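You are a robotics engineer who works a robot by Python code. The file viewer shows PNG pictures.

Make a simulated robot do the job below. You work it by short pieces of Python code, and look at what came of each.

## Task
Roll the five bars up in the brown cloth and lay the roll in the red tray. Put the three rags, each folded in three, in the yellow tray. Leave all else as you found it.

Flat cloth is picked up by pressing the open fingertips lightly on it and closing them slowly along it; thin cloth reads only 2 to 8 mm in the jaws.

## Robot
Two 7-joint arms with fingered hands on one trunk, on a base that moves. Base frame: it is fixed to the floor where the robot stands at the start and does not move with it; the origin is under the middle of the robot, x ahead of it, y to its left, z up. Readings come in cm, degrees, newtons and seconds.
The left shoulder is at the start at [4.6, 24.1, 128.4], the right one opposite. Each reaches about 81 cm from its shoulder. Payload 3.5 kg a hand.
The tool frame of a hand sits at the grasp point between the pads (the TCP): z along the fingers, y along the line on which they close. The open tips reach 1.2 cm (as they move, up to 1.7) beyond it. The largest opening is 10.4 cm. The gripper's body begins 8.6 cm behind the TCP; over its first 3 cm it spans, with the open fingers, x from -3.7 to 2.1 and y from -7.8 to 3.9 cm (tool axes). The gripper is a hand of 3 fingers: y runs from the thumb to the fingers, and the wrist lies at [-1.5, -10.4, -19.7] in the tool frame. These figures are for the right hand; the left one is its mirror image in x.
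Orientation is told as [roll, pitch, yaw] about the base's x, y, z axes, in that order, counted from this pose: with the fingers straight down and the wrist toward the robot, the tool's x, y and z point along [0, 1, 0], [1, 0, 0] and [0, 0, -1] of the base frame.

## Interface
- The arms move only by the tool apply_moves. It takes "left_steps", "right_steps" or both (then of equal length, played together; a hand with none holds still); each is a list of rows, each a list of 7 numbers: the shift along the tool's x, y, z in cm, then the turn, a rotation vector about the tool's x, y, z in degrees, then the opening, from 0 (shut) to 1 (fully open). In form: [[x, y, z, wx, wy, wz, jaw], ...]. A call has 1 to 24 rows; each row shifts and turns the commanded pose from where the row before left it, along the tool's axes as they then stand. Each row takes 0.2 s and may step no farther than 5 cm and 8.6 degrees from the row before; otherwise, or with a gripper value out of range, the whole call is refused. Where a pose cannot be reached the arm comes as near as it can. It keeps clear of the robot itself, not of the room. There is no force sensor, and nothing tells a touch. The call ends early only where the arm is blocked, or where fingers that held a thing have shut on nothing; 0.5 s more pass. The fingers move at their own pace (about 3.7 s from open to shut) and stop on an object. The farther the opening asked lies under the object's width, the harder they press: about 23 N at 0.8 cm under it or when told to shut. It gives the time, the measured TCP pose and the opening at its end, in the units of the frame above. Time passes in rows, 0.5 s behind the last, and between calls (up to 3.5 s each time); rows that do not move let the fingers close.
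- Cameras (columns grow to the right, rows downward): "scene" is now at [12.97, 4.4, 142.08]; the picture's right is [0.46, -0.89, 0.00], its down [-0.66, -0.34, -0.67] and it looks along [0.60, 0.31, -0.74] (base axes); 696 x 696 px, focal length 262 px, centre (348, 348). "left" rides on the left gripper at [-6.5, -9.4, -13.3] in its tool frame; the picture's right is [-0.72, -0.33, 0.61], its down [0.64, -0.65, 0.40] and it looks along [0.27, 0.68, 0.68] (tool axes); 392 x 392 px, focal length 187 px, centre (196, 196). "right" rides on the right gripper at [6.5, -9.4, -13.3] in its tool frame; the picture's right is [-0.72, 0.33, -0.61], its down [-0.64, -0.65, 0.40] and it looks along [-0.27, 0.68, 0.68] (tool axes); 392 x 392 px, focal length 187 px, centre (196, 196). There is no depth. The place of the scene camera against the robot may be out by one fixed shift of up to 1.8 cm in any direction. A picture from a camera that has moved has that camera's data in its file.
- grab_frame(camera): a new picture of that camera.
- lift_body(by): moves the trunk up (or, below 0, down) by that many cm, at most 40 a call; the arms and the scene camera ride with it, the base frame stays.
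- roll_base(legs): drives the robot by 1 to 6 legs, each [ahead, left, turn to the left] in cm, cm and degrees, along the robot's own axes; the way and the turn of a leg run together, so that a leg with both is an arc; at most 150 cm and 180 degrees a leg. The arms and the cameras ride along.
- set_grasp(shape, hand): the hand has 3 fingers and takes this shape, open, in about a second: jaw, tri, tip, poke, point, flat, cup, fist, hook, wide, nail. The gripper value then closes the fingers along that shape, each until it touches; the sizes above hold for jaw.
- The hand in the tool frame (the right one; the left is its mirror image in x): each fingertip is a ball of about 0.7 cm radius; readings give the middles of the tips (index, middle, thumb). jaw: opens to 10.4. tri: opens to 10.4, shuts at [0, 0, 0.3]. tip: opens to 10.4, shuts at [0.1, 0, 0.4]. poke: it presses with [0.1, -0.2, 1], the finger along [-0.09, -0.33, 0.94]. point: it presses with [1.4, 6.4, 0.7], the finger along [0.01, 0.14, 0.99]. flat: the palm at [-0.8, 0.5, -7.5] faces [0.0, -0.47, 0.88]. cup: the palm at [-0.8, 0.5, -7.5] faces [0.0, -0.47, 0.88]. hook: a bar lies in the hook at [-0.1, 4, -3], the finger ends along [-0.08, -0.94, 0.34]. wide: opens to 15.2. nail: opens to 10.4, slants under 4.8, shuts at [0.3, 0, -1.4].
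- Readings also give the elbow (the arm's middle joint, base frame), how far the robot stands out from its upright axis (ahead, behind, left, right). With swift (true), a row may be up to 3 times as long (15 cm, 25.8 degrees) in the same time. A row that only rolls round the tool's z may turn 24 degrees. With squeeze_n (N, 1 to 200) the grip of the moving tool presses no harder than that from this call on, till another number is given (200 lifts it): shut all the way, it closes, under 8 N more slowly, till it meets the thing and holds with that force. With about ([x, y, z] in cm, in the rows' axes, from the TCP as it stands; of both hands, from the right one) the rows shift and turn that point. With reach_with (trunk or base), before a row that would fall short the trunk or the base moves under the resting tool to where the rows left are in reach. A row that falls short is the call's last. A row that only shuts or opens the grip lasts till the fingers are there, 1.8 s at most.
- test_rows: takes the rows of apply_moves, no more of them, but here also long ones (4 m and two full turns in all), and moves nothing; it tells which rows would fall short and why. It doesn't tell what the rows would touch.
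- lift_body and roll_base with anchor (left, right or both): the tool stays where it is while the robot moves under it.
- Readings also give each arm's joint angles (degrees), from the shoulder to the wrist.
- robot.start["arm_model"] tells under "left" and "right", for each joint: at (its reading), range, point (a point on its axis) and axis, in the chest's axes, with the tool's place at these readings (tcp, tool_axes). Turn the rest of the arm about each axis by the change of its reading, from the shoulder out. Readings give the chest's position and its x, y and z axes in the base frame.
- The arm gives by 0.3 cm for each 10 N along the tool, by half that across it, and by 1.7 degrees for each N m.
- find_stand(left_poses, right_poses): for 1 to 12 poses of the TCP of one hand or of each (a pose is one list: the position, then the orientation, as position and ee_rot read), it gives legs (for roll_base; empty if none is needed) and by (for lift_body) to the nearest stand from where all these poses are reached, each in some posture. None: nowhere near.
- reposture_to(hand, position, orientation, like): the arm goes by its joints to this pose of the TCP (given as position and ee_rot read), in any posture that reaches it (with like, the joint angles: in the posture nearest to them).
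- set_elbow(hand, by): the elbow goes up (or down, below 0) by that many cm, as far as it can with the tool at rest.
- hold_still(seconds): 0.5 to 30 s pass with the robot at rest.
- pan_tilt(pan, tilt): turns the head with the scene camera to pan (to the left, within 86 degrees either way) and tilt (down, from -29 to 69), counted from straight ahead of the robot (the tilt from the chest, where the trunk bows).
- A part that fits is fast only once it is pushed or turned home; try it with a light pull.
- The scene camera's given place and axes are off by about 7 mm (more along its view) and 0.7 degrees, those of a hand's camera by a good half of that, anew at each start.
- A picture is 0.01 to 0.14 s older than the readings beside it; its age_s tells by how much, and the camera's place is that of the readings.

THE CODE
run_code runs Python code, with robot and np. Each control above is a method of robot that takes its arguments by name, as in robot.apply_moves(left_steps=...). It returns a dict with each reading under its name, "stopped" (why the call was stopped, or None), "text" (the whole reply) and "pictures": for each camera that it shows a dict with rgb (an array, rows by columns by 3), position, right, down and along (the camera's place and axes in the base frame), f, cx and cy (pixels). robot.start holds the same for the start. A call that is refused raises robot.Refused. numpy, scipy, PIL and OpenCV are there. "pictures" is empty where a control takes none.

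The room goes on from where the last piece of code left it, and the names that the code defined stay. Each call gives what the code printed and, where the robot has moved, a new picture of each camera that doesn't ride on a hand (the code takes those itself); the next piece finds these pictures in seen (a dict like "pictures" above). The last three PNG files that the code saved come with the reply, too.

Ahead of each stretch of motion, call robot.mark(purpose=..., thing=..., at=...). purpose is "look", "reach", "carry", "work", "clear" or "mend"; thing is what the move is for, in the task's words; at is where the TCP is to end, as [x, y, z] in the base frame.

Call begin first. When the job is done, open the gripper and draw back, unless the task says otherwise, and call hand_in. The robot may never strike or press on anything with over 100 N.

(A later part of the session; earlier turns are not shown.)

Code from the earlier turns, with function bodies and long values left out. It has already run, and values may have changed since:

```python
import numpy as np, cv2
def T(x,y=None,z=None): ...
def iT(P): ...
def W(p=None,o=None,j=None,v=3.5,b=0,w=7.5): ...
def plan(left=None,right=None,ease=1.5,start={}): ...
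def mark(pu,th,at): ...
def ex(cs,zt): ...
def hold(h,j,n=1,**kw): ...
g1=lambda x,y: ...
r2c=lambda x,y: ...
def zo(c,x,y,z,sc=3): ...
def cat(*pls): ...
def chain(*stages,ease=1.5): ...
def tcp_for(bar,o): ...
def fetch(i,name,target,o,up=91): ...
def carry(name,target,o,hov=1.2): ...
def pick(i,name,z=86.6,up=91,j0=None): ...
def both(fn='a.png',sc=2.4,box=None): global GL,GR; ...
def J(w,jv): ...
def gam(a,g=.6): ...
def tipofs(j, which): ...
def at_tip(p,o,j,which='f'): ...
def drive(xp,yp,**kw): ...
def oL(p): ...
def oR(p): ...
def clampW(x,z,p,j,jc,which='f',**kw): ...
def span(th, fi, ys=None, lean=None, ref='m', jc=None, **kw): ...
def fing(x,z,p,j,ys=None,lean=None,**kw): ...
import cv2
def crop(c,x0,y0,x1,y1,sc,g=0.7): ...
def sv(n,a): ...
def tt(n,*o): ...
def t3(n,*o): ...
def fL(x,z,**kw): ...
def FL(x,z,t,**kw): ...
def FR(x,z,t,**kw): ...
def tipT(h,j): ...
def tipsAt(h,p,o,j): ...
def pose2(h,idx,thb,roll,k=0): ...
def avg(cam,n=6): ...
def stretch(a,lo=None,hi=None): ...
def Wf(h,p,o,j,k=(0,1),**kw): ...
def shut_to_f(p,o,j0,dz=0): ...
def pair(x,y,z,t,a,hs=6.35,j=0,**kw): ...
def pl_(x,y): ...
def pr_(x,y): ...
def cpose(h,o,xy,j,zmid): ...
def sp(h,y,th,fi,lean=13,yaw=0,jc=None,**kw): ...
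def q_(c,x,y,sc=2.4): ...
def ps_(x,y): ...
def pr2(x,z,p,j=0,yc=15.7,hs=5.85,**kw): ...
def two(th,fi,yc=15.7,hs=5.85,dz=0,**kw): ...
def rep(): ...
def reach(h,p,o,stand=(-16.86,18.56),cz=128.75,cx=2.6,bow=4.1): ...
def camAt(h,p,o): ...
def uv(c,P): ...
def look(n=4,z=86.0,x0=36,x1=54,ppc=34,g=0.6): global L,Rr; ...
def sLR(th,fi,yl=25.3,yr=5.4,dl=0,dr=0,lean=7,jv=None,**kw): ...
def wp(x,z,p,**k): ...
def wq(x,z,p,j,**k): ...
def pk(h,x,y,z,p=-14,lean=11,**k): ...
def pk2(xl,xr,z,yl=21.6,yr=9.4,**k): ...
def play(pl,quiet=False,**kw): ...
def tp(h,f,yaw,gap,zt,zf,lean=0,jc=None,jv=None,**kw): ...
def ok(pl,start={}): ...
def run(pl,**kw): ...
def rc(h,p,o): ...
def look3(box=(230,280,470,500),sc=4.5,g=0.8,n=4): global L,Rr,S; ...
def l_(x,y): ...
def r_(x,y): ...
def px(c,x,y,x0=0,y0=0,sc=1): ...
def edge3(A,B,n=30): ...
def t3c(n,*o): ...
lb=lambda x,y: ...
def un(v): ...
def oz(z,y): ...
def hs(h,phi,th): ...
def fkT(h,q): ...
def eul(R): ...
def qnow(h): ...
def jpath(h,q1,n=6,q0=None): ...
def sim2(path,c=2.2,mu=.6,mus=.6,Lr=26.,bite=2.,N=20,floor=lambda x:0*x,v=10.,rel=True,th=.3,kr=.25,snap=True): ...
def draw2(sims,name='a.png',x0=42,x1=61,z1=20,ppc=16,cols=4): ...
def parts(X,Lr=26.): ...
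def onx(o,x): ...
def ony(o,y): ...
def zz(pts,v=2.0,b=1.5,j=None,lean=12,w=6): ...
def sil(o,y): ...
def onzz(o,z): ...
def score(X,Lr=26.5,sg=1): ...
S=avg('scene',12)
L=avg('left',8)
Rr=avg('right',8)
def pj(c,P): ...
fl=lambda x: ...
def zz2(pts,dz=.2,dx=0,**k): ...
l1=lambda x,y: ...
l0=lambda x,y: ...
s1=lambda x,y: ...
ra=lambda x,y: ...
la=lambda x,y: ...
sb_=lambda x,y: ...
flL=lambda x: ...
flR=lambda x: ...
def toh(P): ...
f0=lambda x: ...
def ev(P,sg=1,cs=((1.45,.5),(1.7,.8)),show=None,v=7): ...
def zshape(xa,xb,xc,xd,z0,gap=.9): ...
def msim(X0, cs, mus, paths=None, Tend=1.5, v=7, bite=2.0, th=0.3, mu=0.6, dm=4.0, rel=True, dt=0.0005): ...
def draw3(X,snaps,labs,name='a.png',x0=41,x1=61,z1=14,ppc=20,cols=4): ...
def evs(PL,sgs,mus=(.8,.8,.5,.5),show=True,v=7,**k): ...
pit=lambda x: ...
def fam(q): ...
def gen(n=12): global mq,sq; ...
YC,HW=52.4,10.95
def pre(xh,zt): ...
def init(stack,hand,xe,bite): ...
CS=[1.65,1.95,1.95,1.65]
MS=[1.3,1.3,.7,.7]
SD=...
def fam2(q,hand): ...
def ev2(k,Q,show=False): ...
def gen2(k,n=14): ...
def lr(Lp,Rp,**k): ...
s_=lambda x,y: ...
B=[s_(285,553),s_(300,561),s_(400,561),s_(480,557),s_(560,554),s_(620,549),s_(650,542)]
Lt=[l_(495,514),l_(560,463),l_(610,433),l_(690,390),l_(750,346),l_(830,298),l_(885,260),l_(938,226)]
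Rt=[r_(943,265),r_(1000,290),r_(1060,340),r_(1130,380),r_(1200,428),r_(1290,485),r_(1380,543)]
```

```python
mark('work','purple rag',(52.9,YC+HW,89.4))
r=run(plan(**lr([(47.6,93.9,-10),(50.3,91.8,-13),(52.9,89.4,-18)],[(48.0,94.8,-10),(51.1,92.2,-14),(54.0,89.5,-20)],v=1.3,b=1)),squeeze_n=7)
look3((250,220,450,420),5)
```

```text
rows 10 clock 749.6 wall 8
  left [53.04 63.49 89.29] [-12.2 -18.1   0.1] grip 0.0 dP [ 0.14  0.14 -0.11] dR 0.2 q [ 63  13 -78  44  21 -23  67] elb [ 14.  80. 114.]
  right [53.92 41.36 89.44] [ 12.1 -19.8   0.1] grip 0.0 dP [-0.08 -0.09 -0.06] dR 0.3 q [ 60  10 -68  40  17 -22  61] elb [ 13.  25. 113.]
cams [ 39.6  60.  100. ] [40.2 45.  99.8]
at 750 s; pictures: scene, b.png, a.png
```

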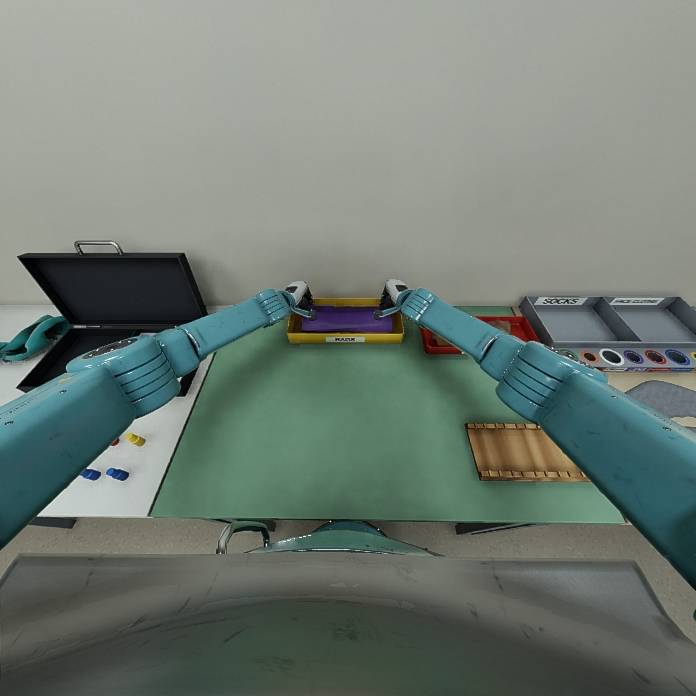

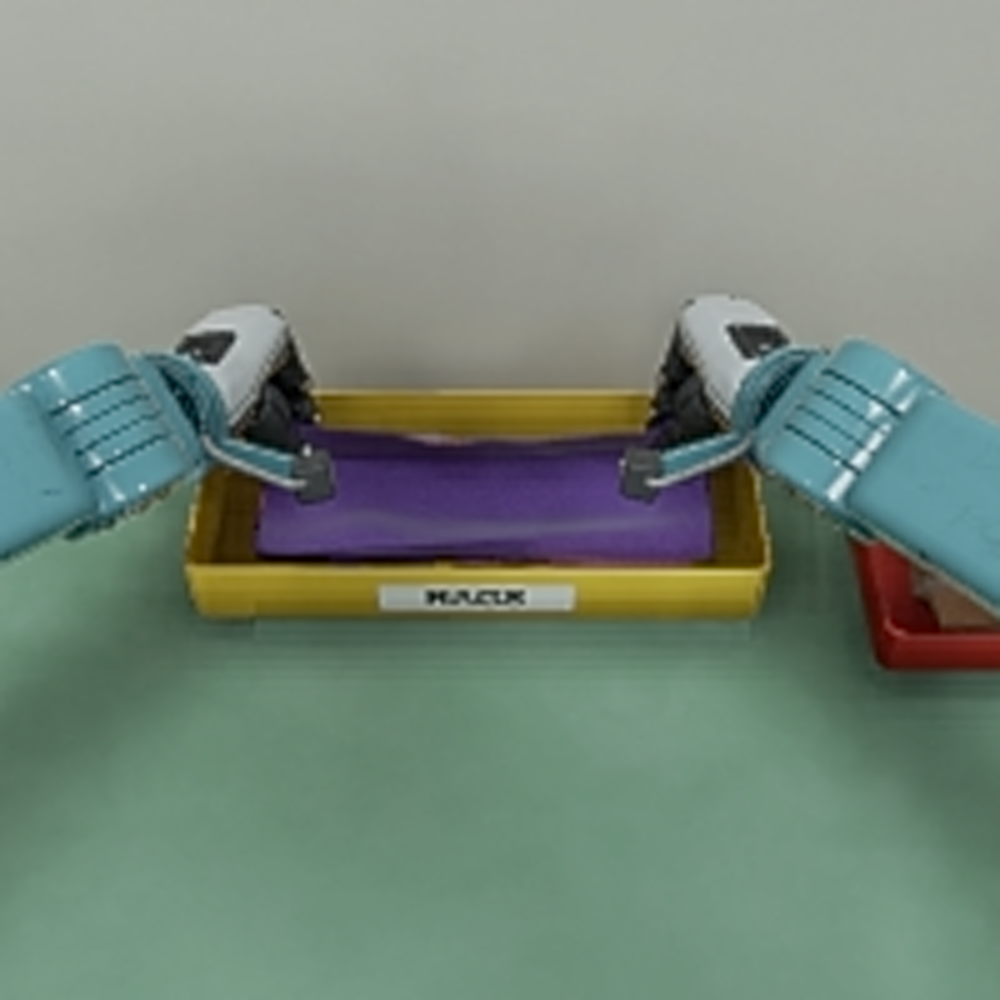

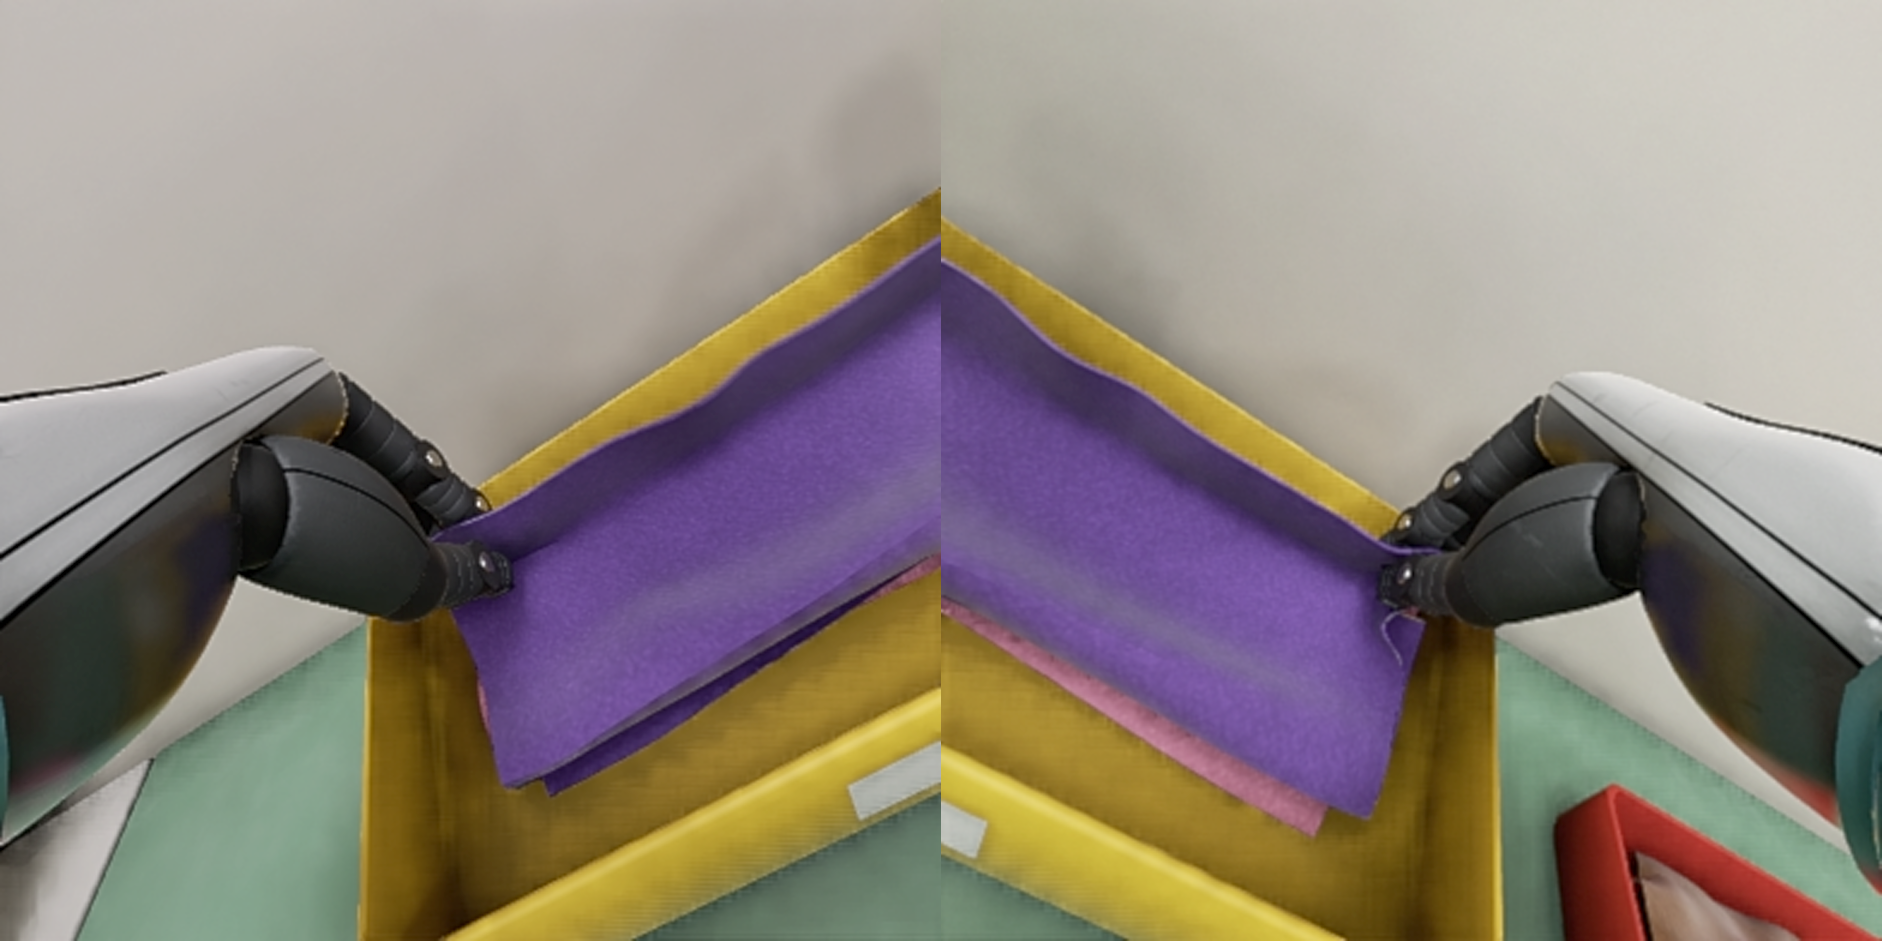

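```python
s_=lambda x,y: px(S,x,y,250,220,5)
t3c('NL',s_(258,555),l_(505,788));t3c('NR',s_(712,558),r_(1370,818))
print(np.round(onzz(l_(550,796),85.0),1),np.round(onzz(r_(1315,836),84.6),1))
sv('a.png',np.hstack([crop(L,170,210,290,340,7,.7),crop(Rr,110,210,230,360,7,.7)[:910]]))
```

```text
NL [47.66 66.2  85.22] [0.05, 0.05]
NR [47.8  39.07 85.07] [0.16, 0.16]
[47. 65. 85.] [47.  40.3 84.6]
at 750 s; pictures: a.png
```

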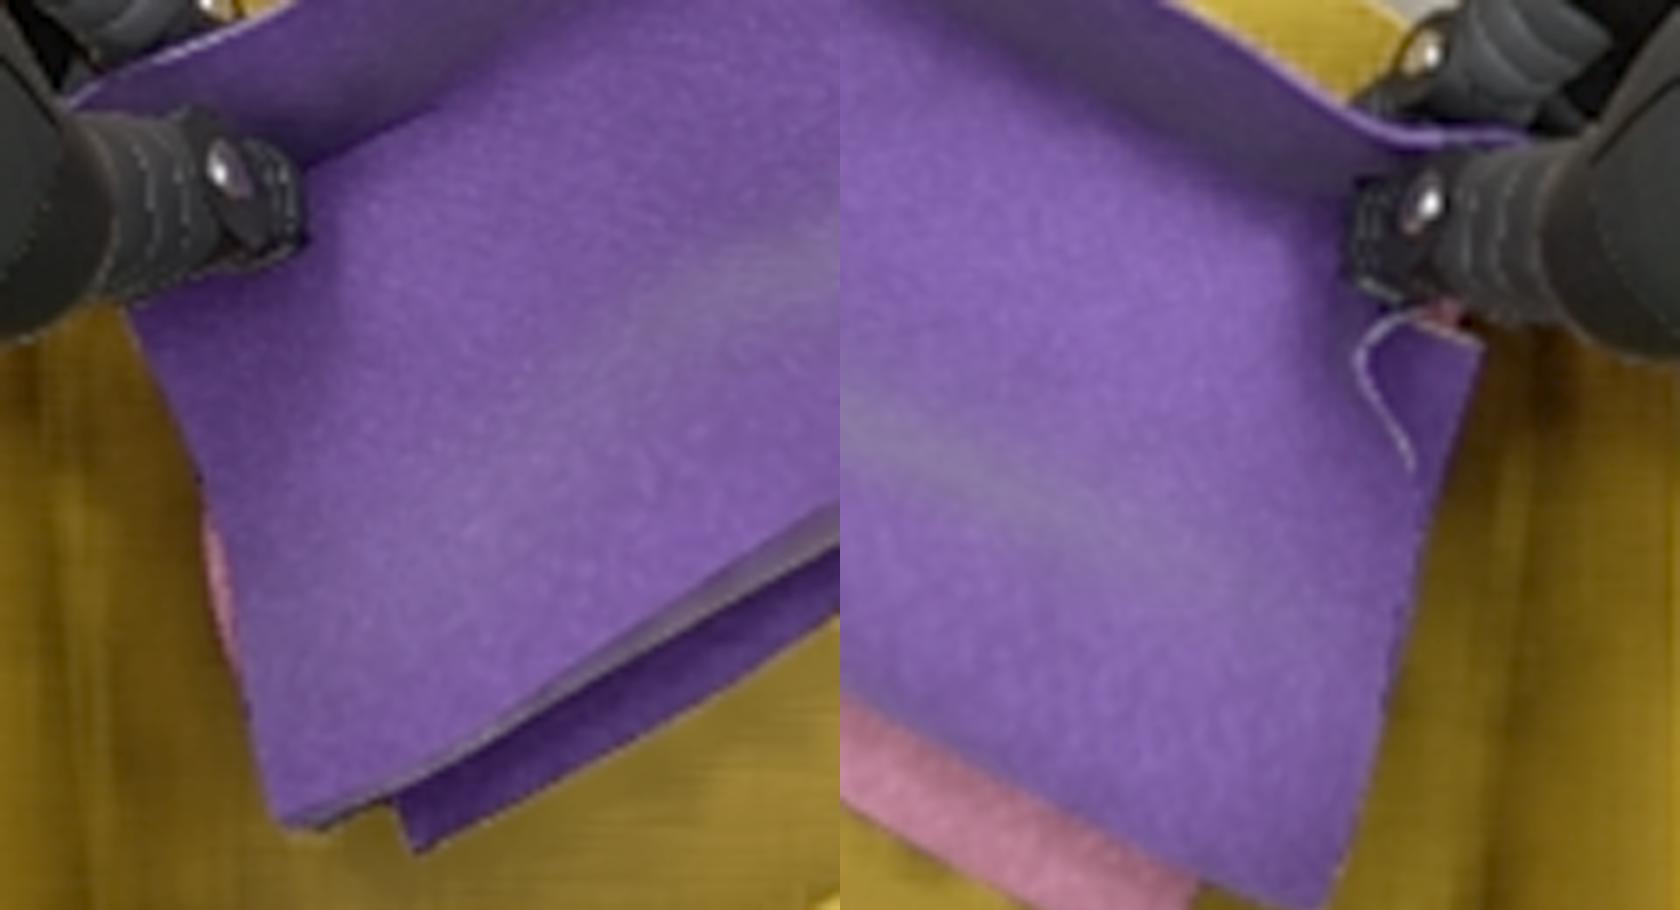

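```python
mark('clear','purple rag',(47,YC+HW,101))
a=lr([(53.3,90.1,-18)],[(54.3,90.2,-20)],v=.4,j=3.0)
b=lr([(53.6,93.8,-18),(47,101,-6)],[(54.3,93.8,-20),(47,101,-6)],v=2.0,b=2,j=3.0)
pl=plan(left=a['left']+b['left'],right=a['right']+b['right'])
print(len(pl['left']),ok(pl))
for p in pl['left']: print(iT(p[0]).round(1),round(p[2],2))
```

```text
14 True
[15.7 60.5 89.4] 0.17
[15.8 60.5 89.6] 0.7
[15.9 60.5 89.7] 1.22
[15.9 60.4 89.8] 1.74
[16.  60.4 90.1] 2.27
[16.1 60.4 90.5] 2.69
[16.2 60.4 92. ] 3.0
[16.  60.4 93.8] 3.0
[15.  60.7 95.3] 3.0
[13.9 61.1 96.6] 3.0
[12.8 61.4 97.9] 3.0
[11.6 61.8 99.3] 3.0
[ 10.5  62.2 100.6] 3.0
[ 10.1  62.3 101. ] 3.0
at 750 s; pictures: scene
```

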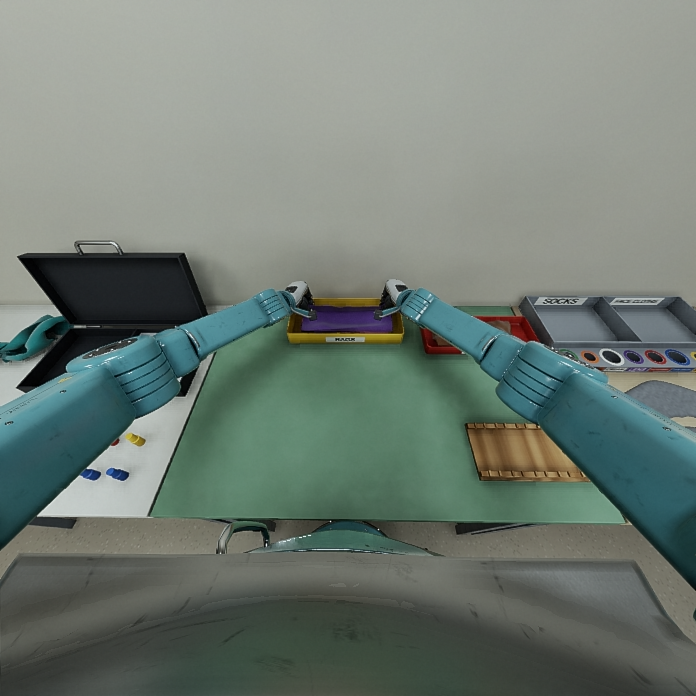

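```python
assert np.allclose(pl['left'][-1][0],(47,YC+HW,101),atol=.05),pl['left'][-1][0]
r=run(pl,squeeze_n=7)
look3((250,220,450,420),5)
```

```text
rows 14 clock 756.9 wall 5
  left [ 47.1   63.49 100.89] [-12.1  -6.    0.2] grip 3.04 dP [ 0.1   0.14 -0.11] dR 0.2 q [ 75  28 -78  78  44 -54  62] elb [ 14.  88. 120.]
  right [ 46.98  41.34 100.91] [11.9 -5.9  0.2] grip 3.0 dP [-0.02 -0.11 -0.09] dR 0.2 q [ 69  26 -68  78  40 -58  57] elb [ 14.  17. 118.]
cams [ 36.2  59.9 114.2] [ 36.2  45.  114.2]
at 757 s; pictures: scene, b.png, a.png
```

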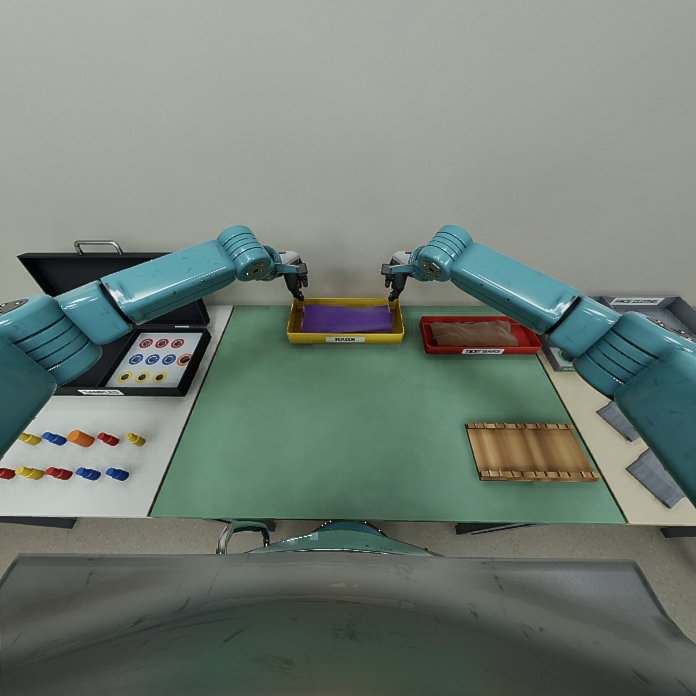

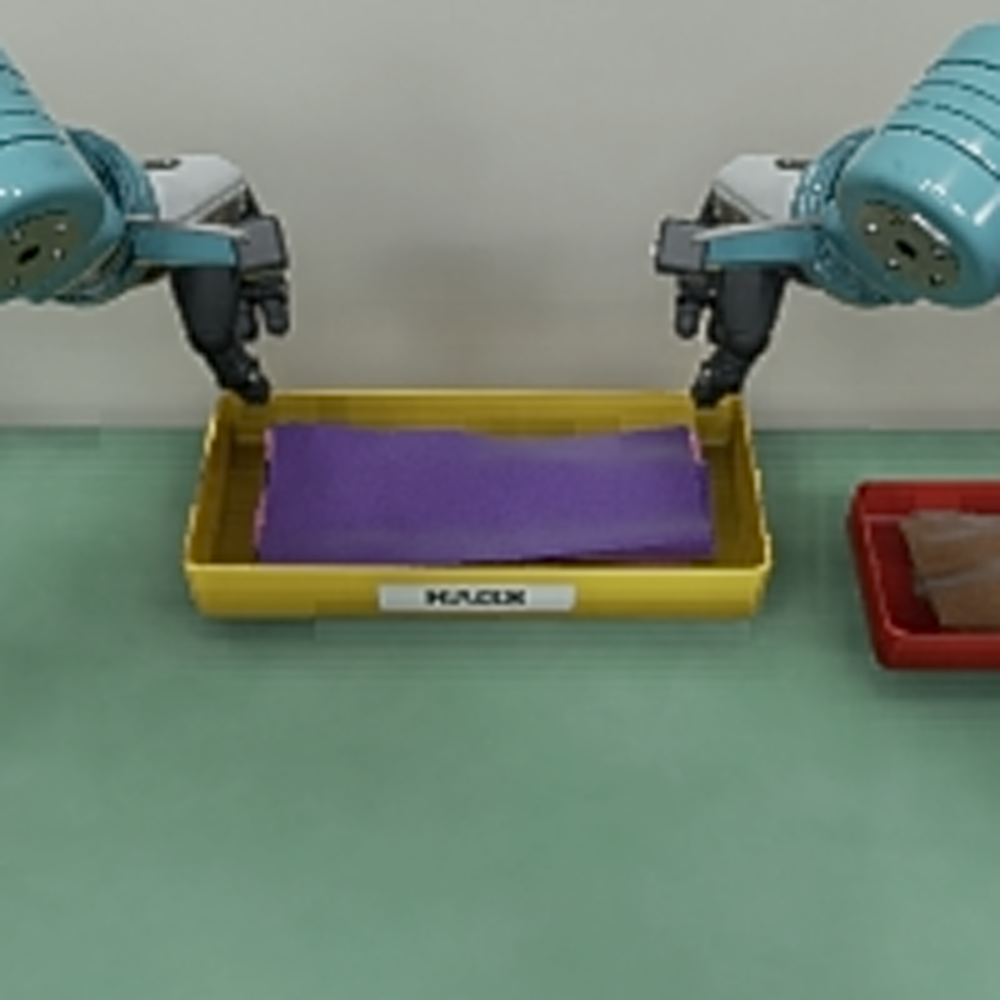

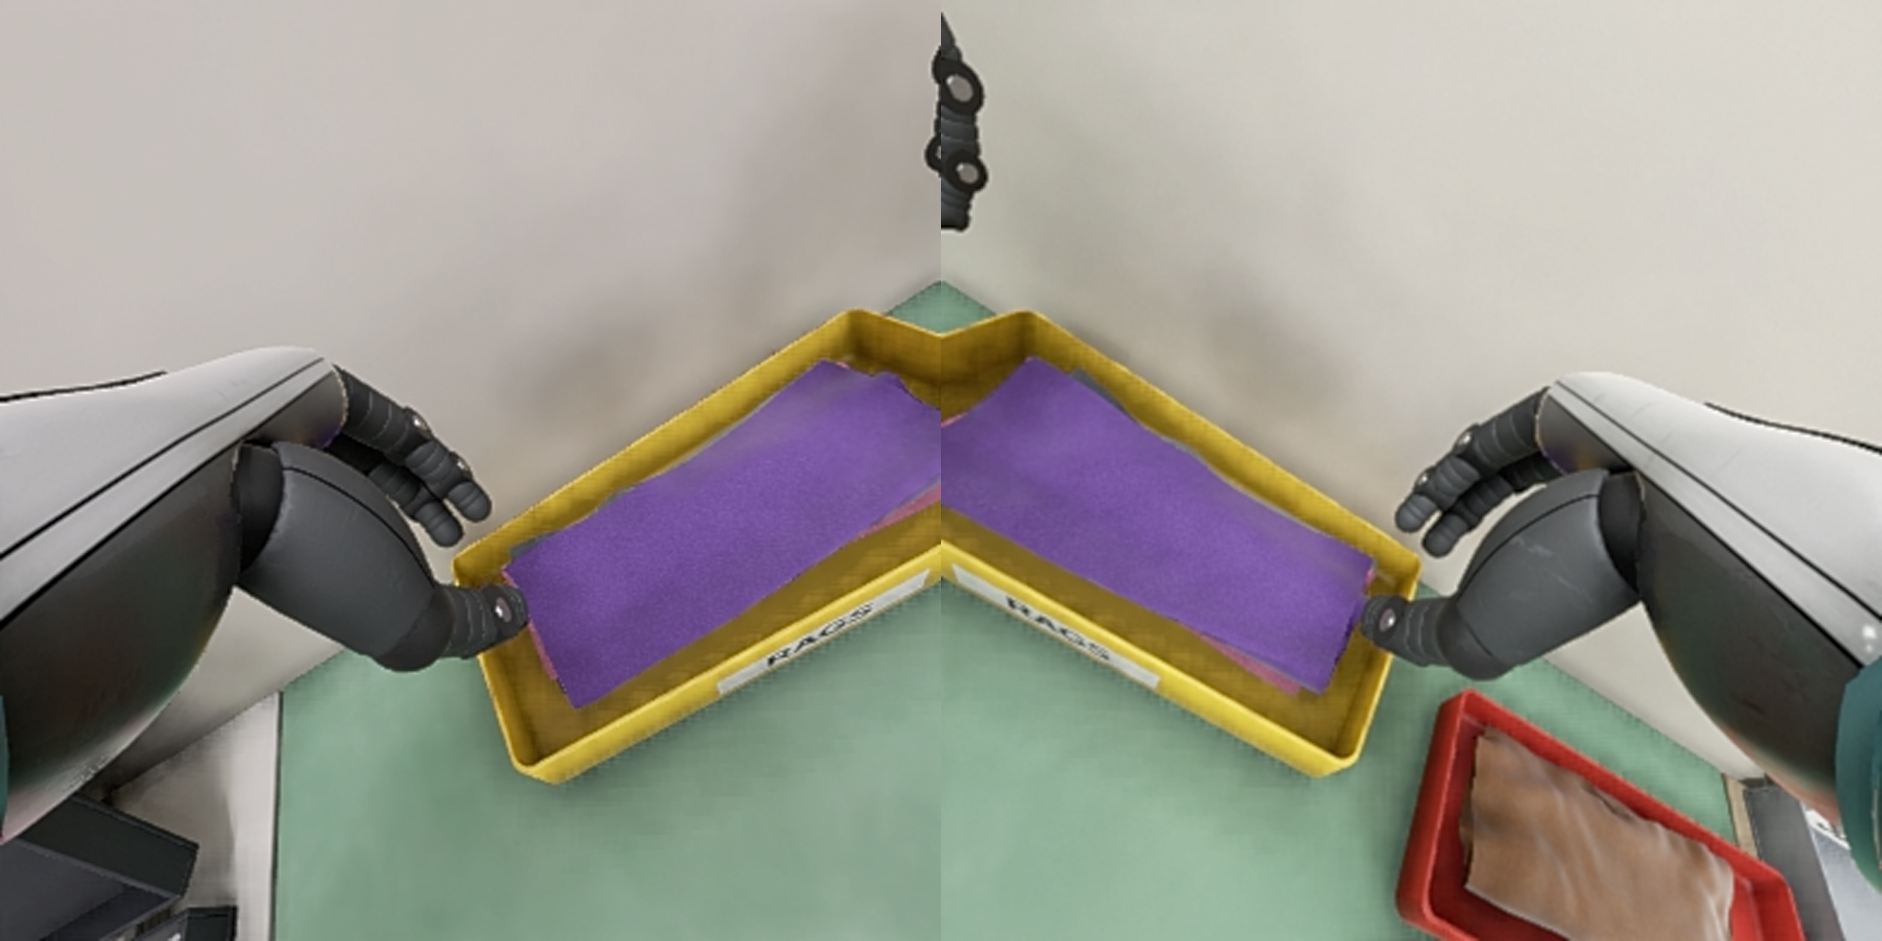

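```python
s_=lambda x,y: px(S,x,y,250,220,5)
t3c('NL',s_(260,560),l_(577,708));t3c('NR',s_(714,555),r_(1320,693))
t3c('FL',s_(277,424),l_(506,570),r_(1030,357));t3c('FR',s_(688,426),l_(828,360),r_(1372,559))
t3c('far fold R',s_(707,461),l_(897,376))
sv('a.png',np.hstack([crop(L,190,120,392,320,4.5,.7),crop(Rr,0,120,202,320,4.5,.7)]))
sv('b.png',crop(S,410,300,560,365,11,.7))
sv('c.png',crop(Rr,180,275,370,392,7,.7))
```

```text
NL [45.85 65.46 86.75] [0.11, 0.11]
NR [47.44 39.19 85.54] [0.02, 0.02]
FL [54.68 65.32 89.02] [0.1, 0.09, 0.06]
FR [56.72 40.16 87.26] [0.06, 0.03, 0.06]
far fold R [52.88 39.42 87.75] [0.11, 0.11]
at 757 s; pictures: a.png, b.png, c.png
```

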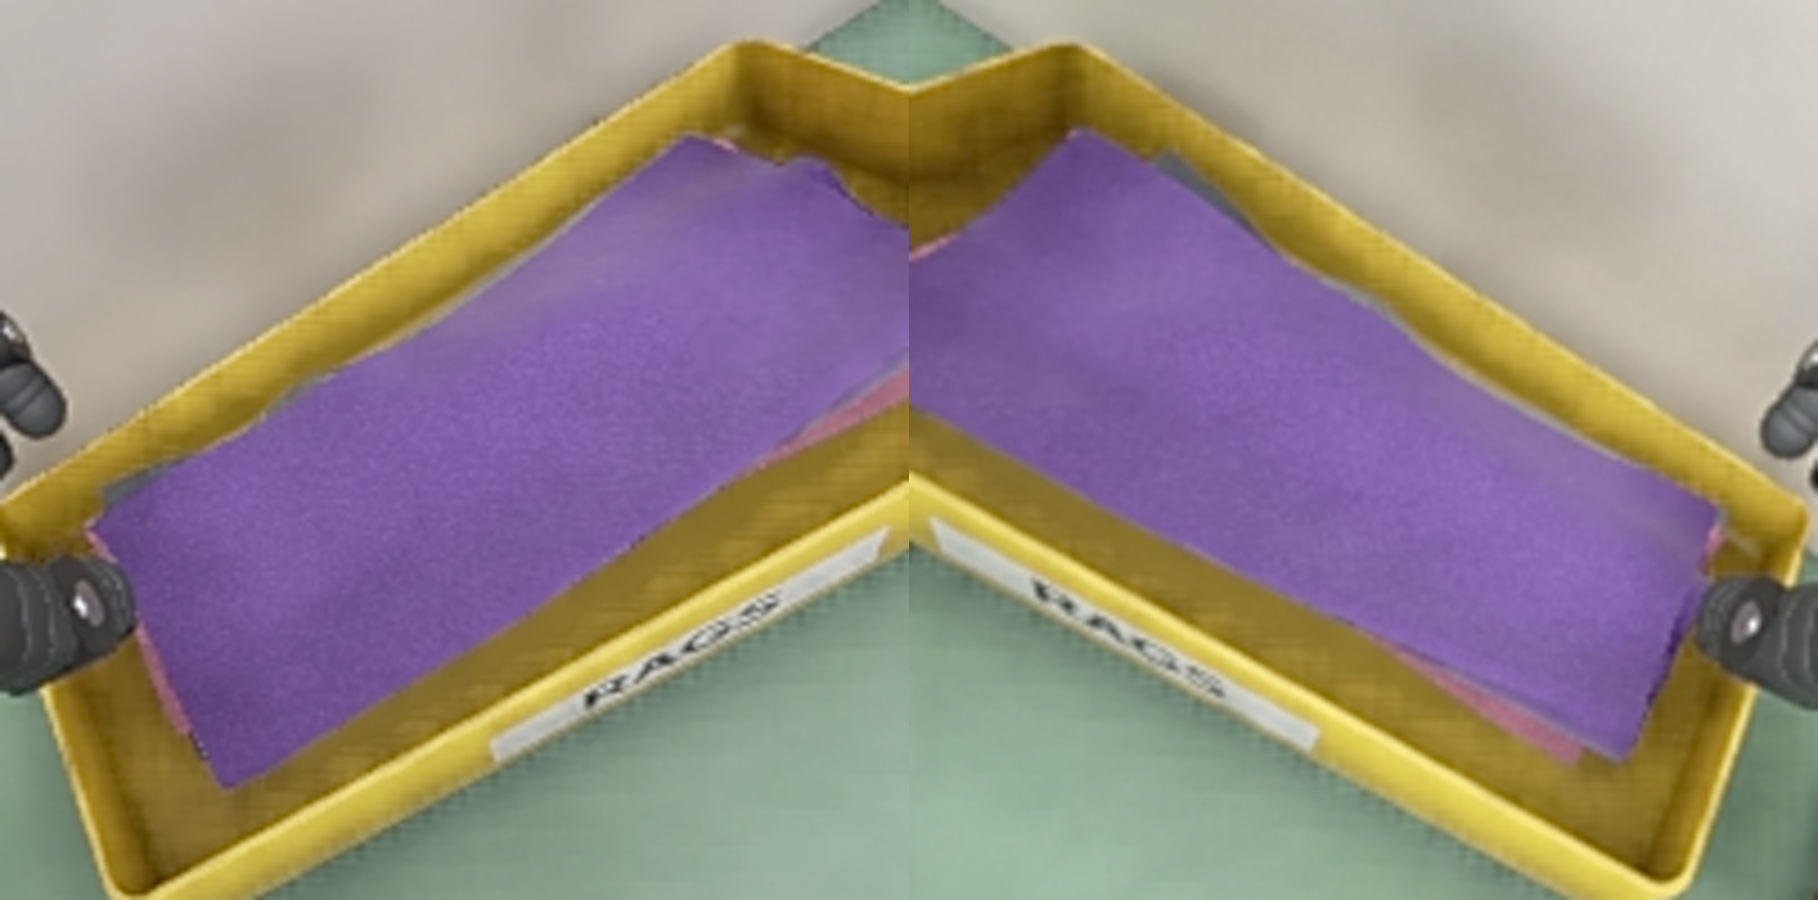

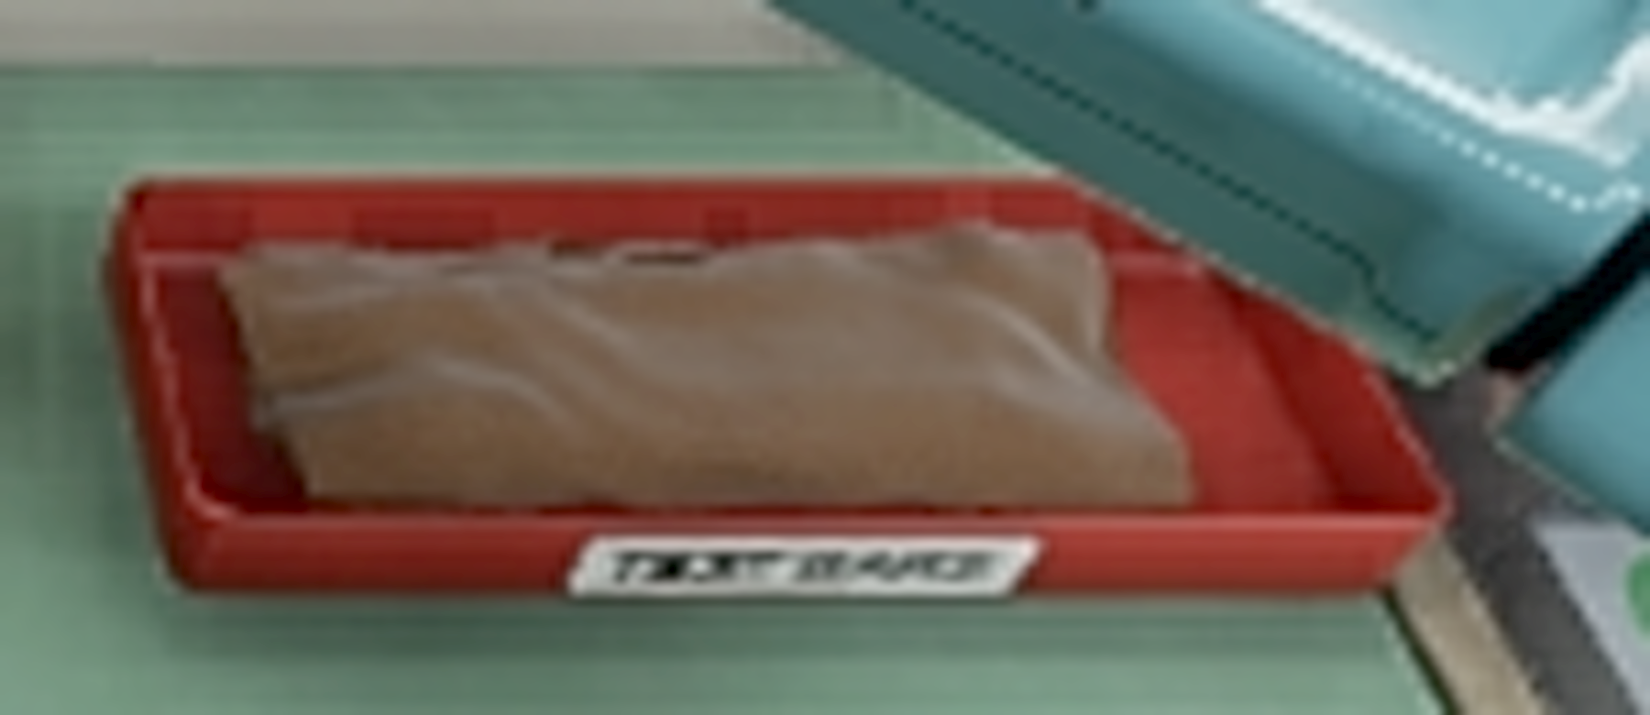

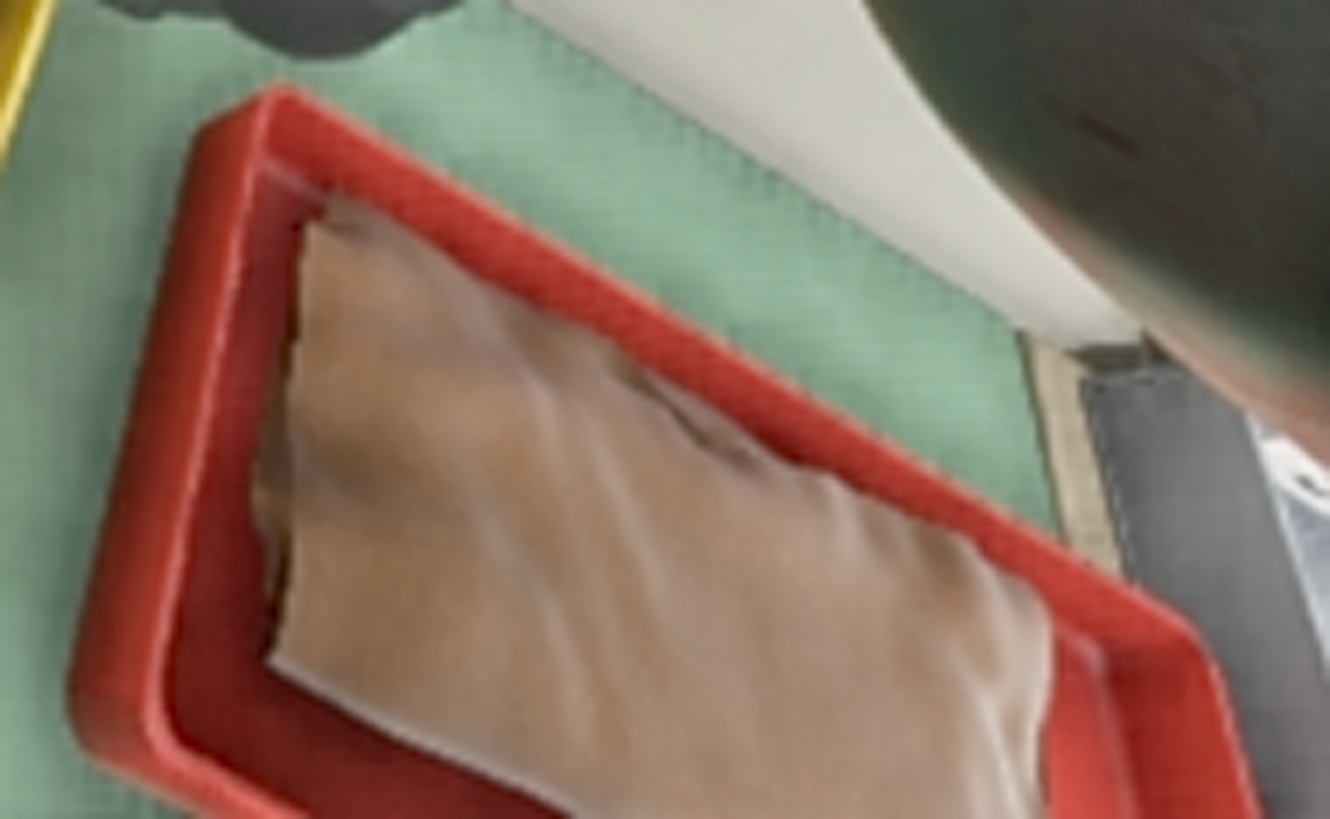

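```python
mark('clear','three rags',(30,70,104))
pl=plan(left=[W((30,70,104),[-12,-15,0],10.4,v=2.5)],right=[W((30,35,104),[12,-15,0],10.4,v=2.5)])
r=run(pl,squeeze_n=200)
look3((250,240,570,400),5)
```

```text
rows 15 clock 760.3 wall 1
  left [ 30.1   70.12 103.85] [-12.3 -14.8   0. ] grip 9.91 dP [ 0.1   0.12 -0.15] dR 0.4 q [ 65  60 -78 131  22 -64  85] elb [  3. 101. 121.]
  right [ 29.96  34.91 103.91] [ 12.1 -14.8  -0.2] grip 9.79 dP [-0.04 -0.09 -0.09] dR 0.3 q [ 54  57 -66 132  22 -69  79] elb [  3.   4. 118.]
cams [ 17.3  66.7 115.3] [ 17.2  38.6 115.4]
at 760 s; pictures: scene, b.png, a.png
```

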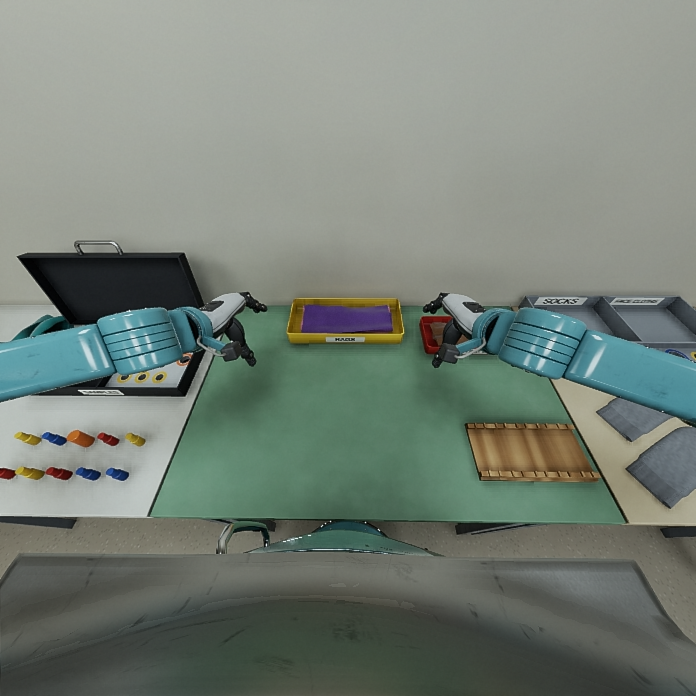

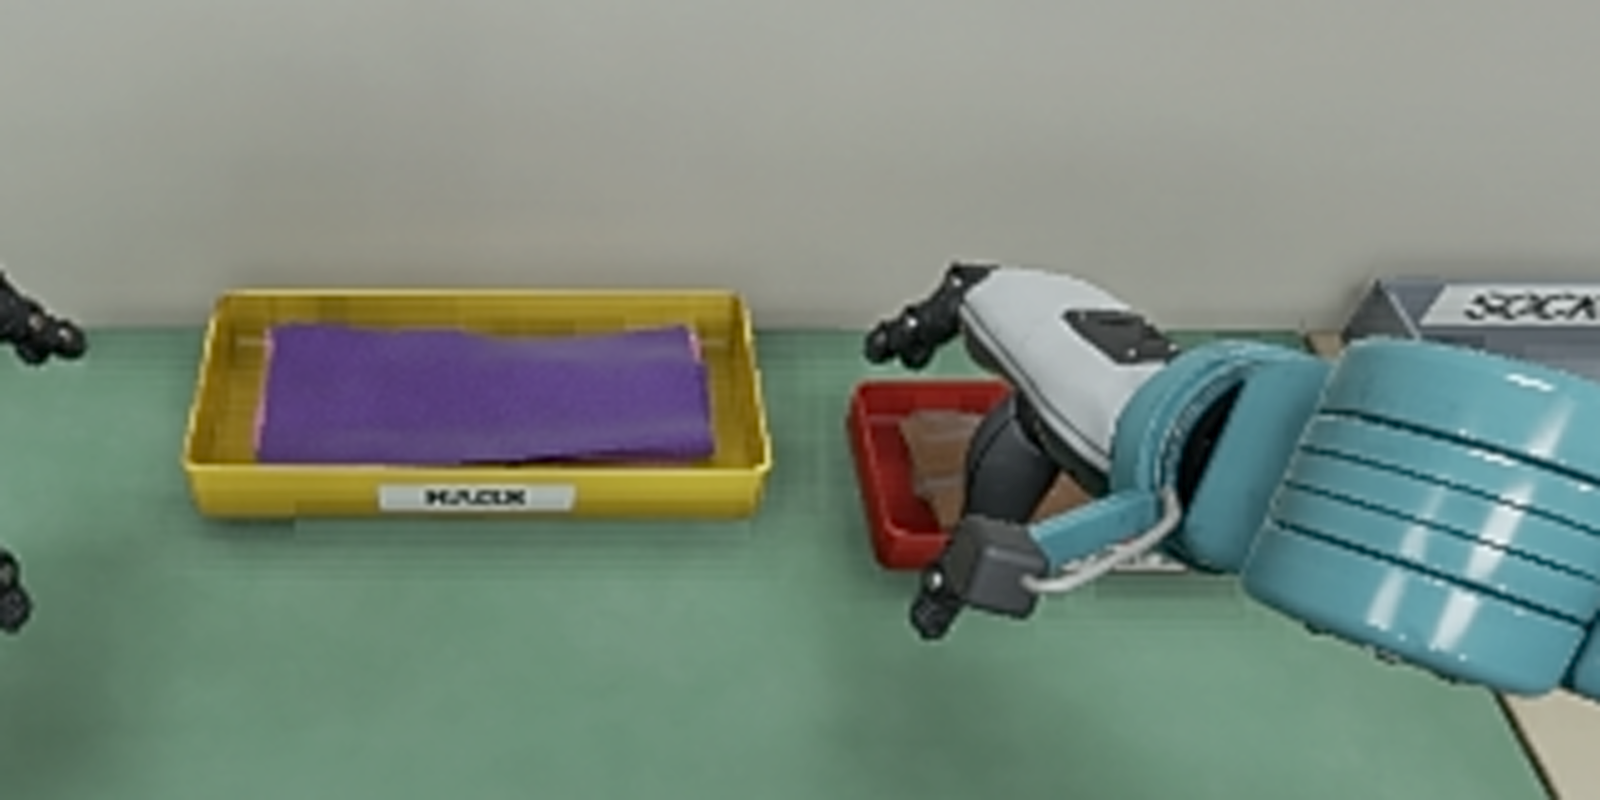

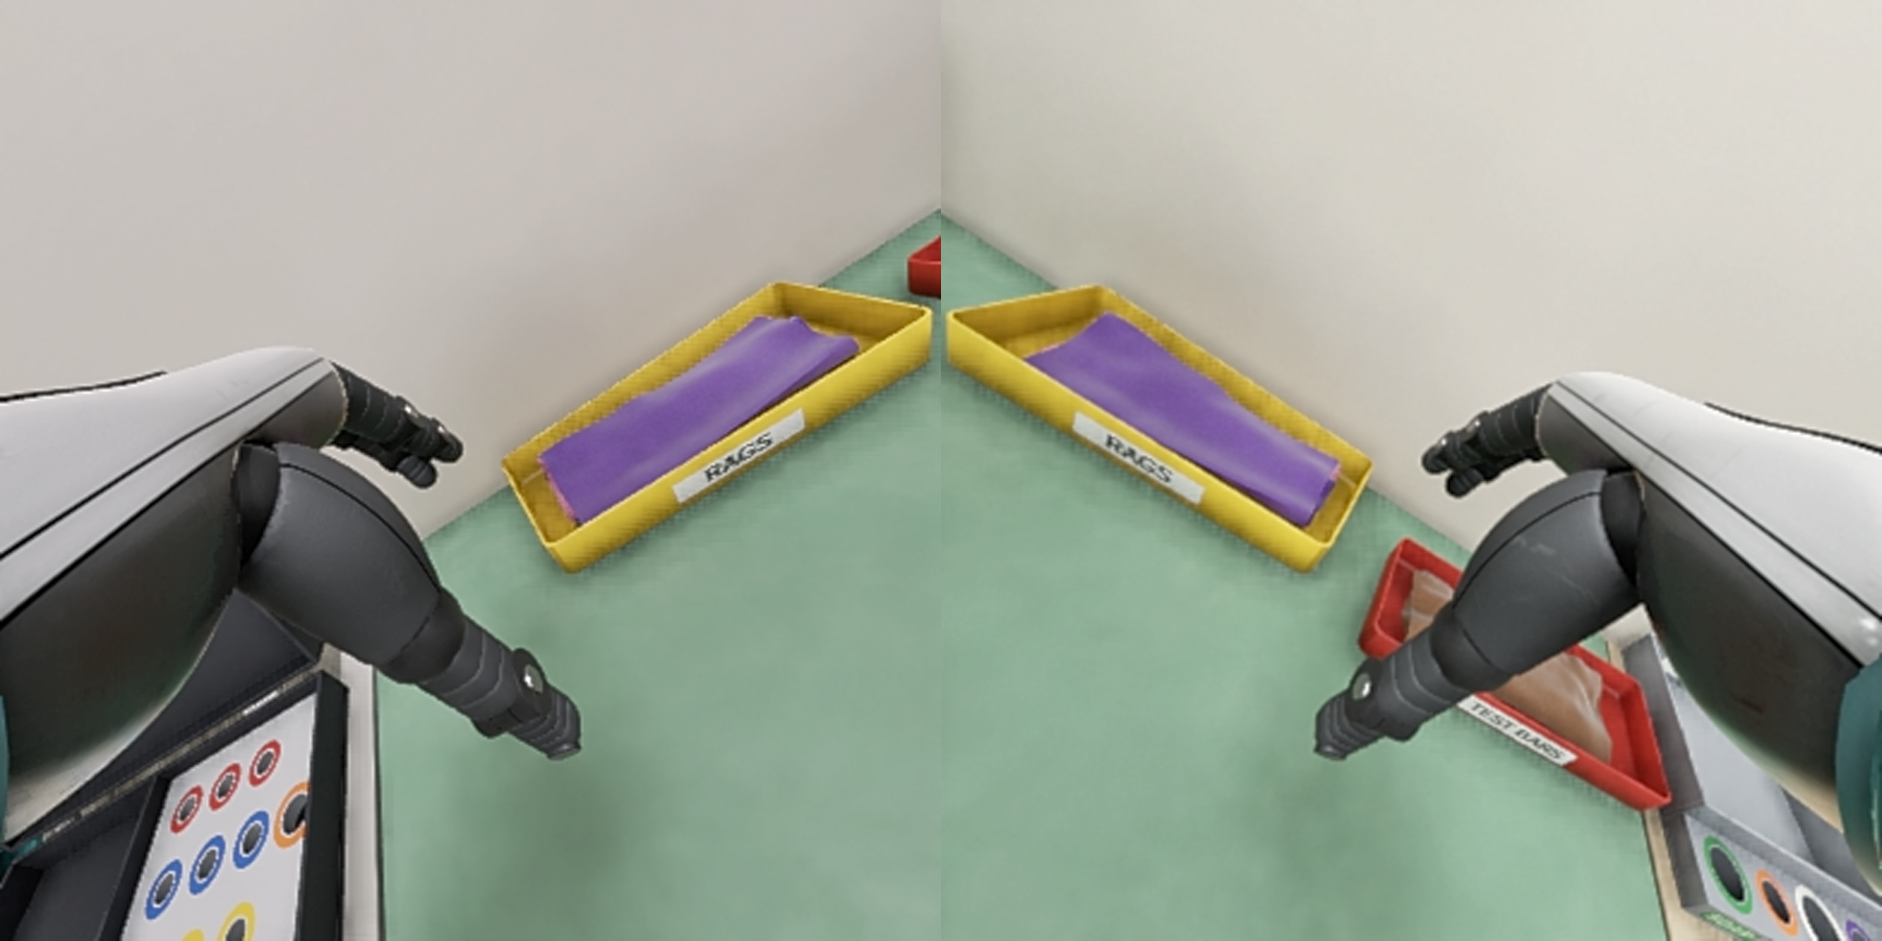

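```python
S0=robot.start['pictures']['scene']
def warp(c,z=84.05,x0=-5,x1=65,y0=-60,y1=150,k=7):
    xs=np.arange(x1,x0,-1/k);ys=np.arange(y1,y0,-1/k);Xg,Yg=np.meshgrid(xs,ys,indexing='ij')
    o=T((0,0,z));P=o+Xg[...,None]*(T((1,0,z))-o)+Yg[...,None]*(T((0,1,z))-o)-np.array(c['position'])
    d=P@np.array(c['along']);d=np.where(d>1,d,1e-3)
    u=c['cx']+c['f']*(P@np.array(c['right']))/d;v=c['cy']+c['f']*(P@np.array(c['down']))/d
    return cv2.remap(np.asarray(c['rgb']).astype(np.uint8),u.astype(np.float32),v.astype(np.float32),cv2.INTER_CUBIC)
sv('a.png',np.vstack([warp(S0),warp(S)]))
```

```text
at 760 s; pictures: a.png
```

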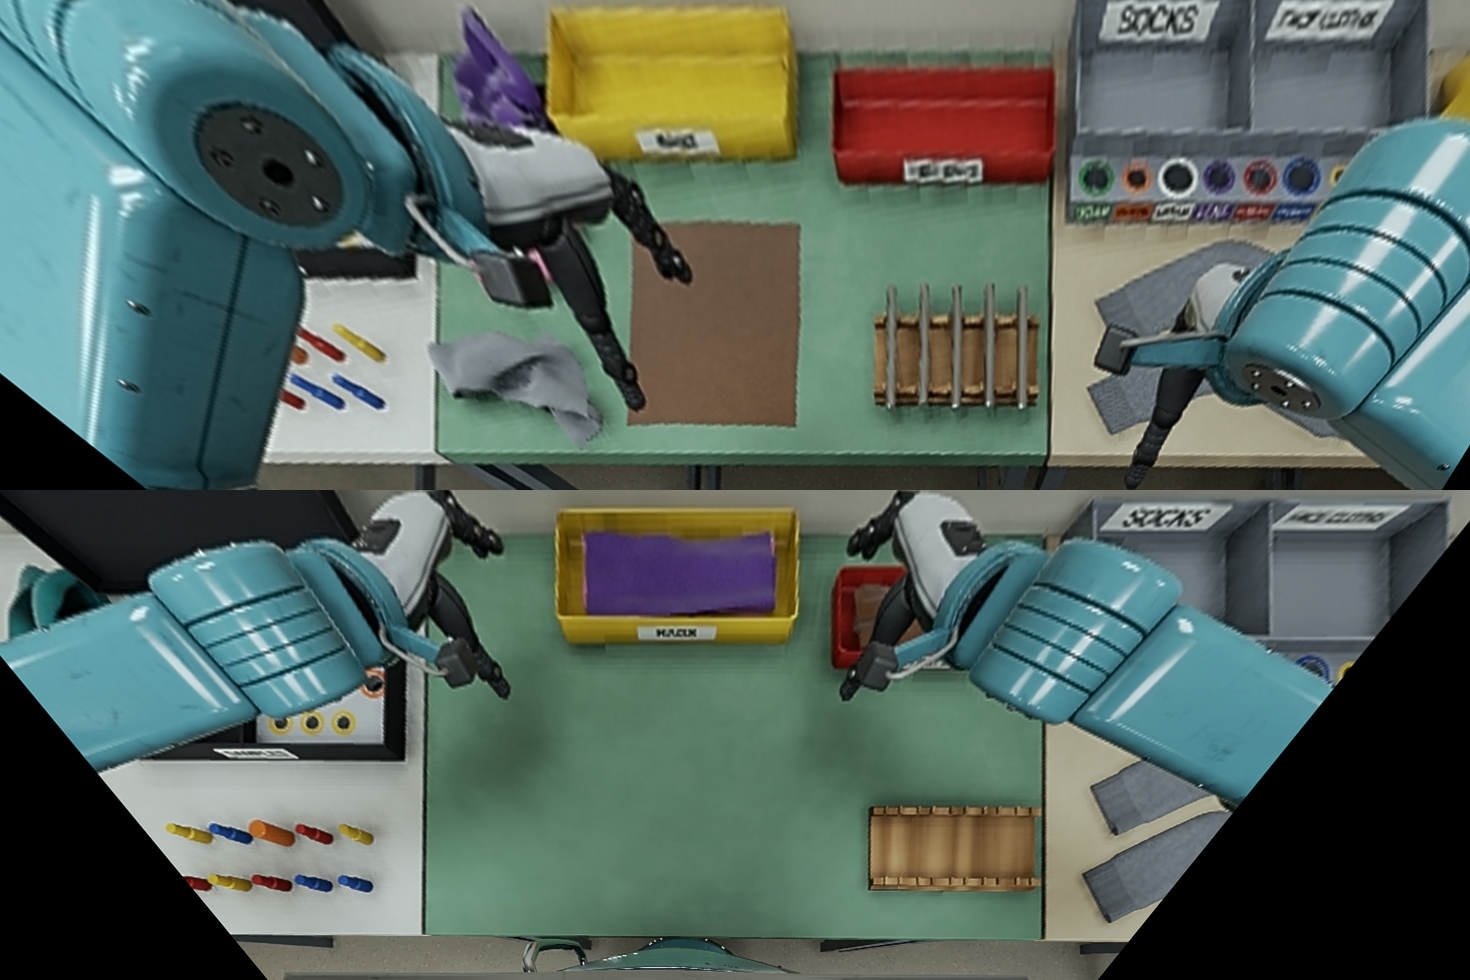

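Request:
hand_in()

```text
Handed in.
```

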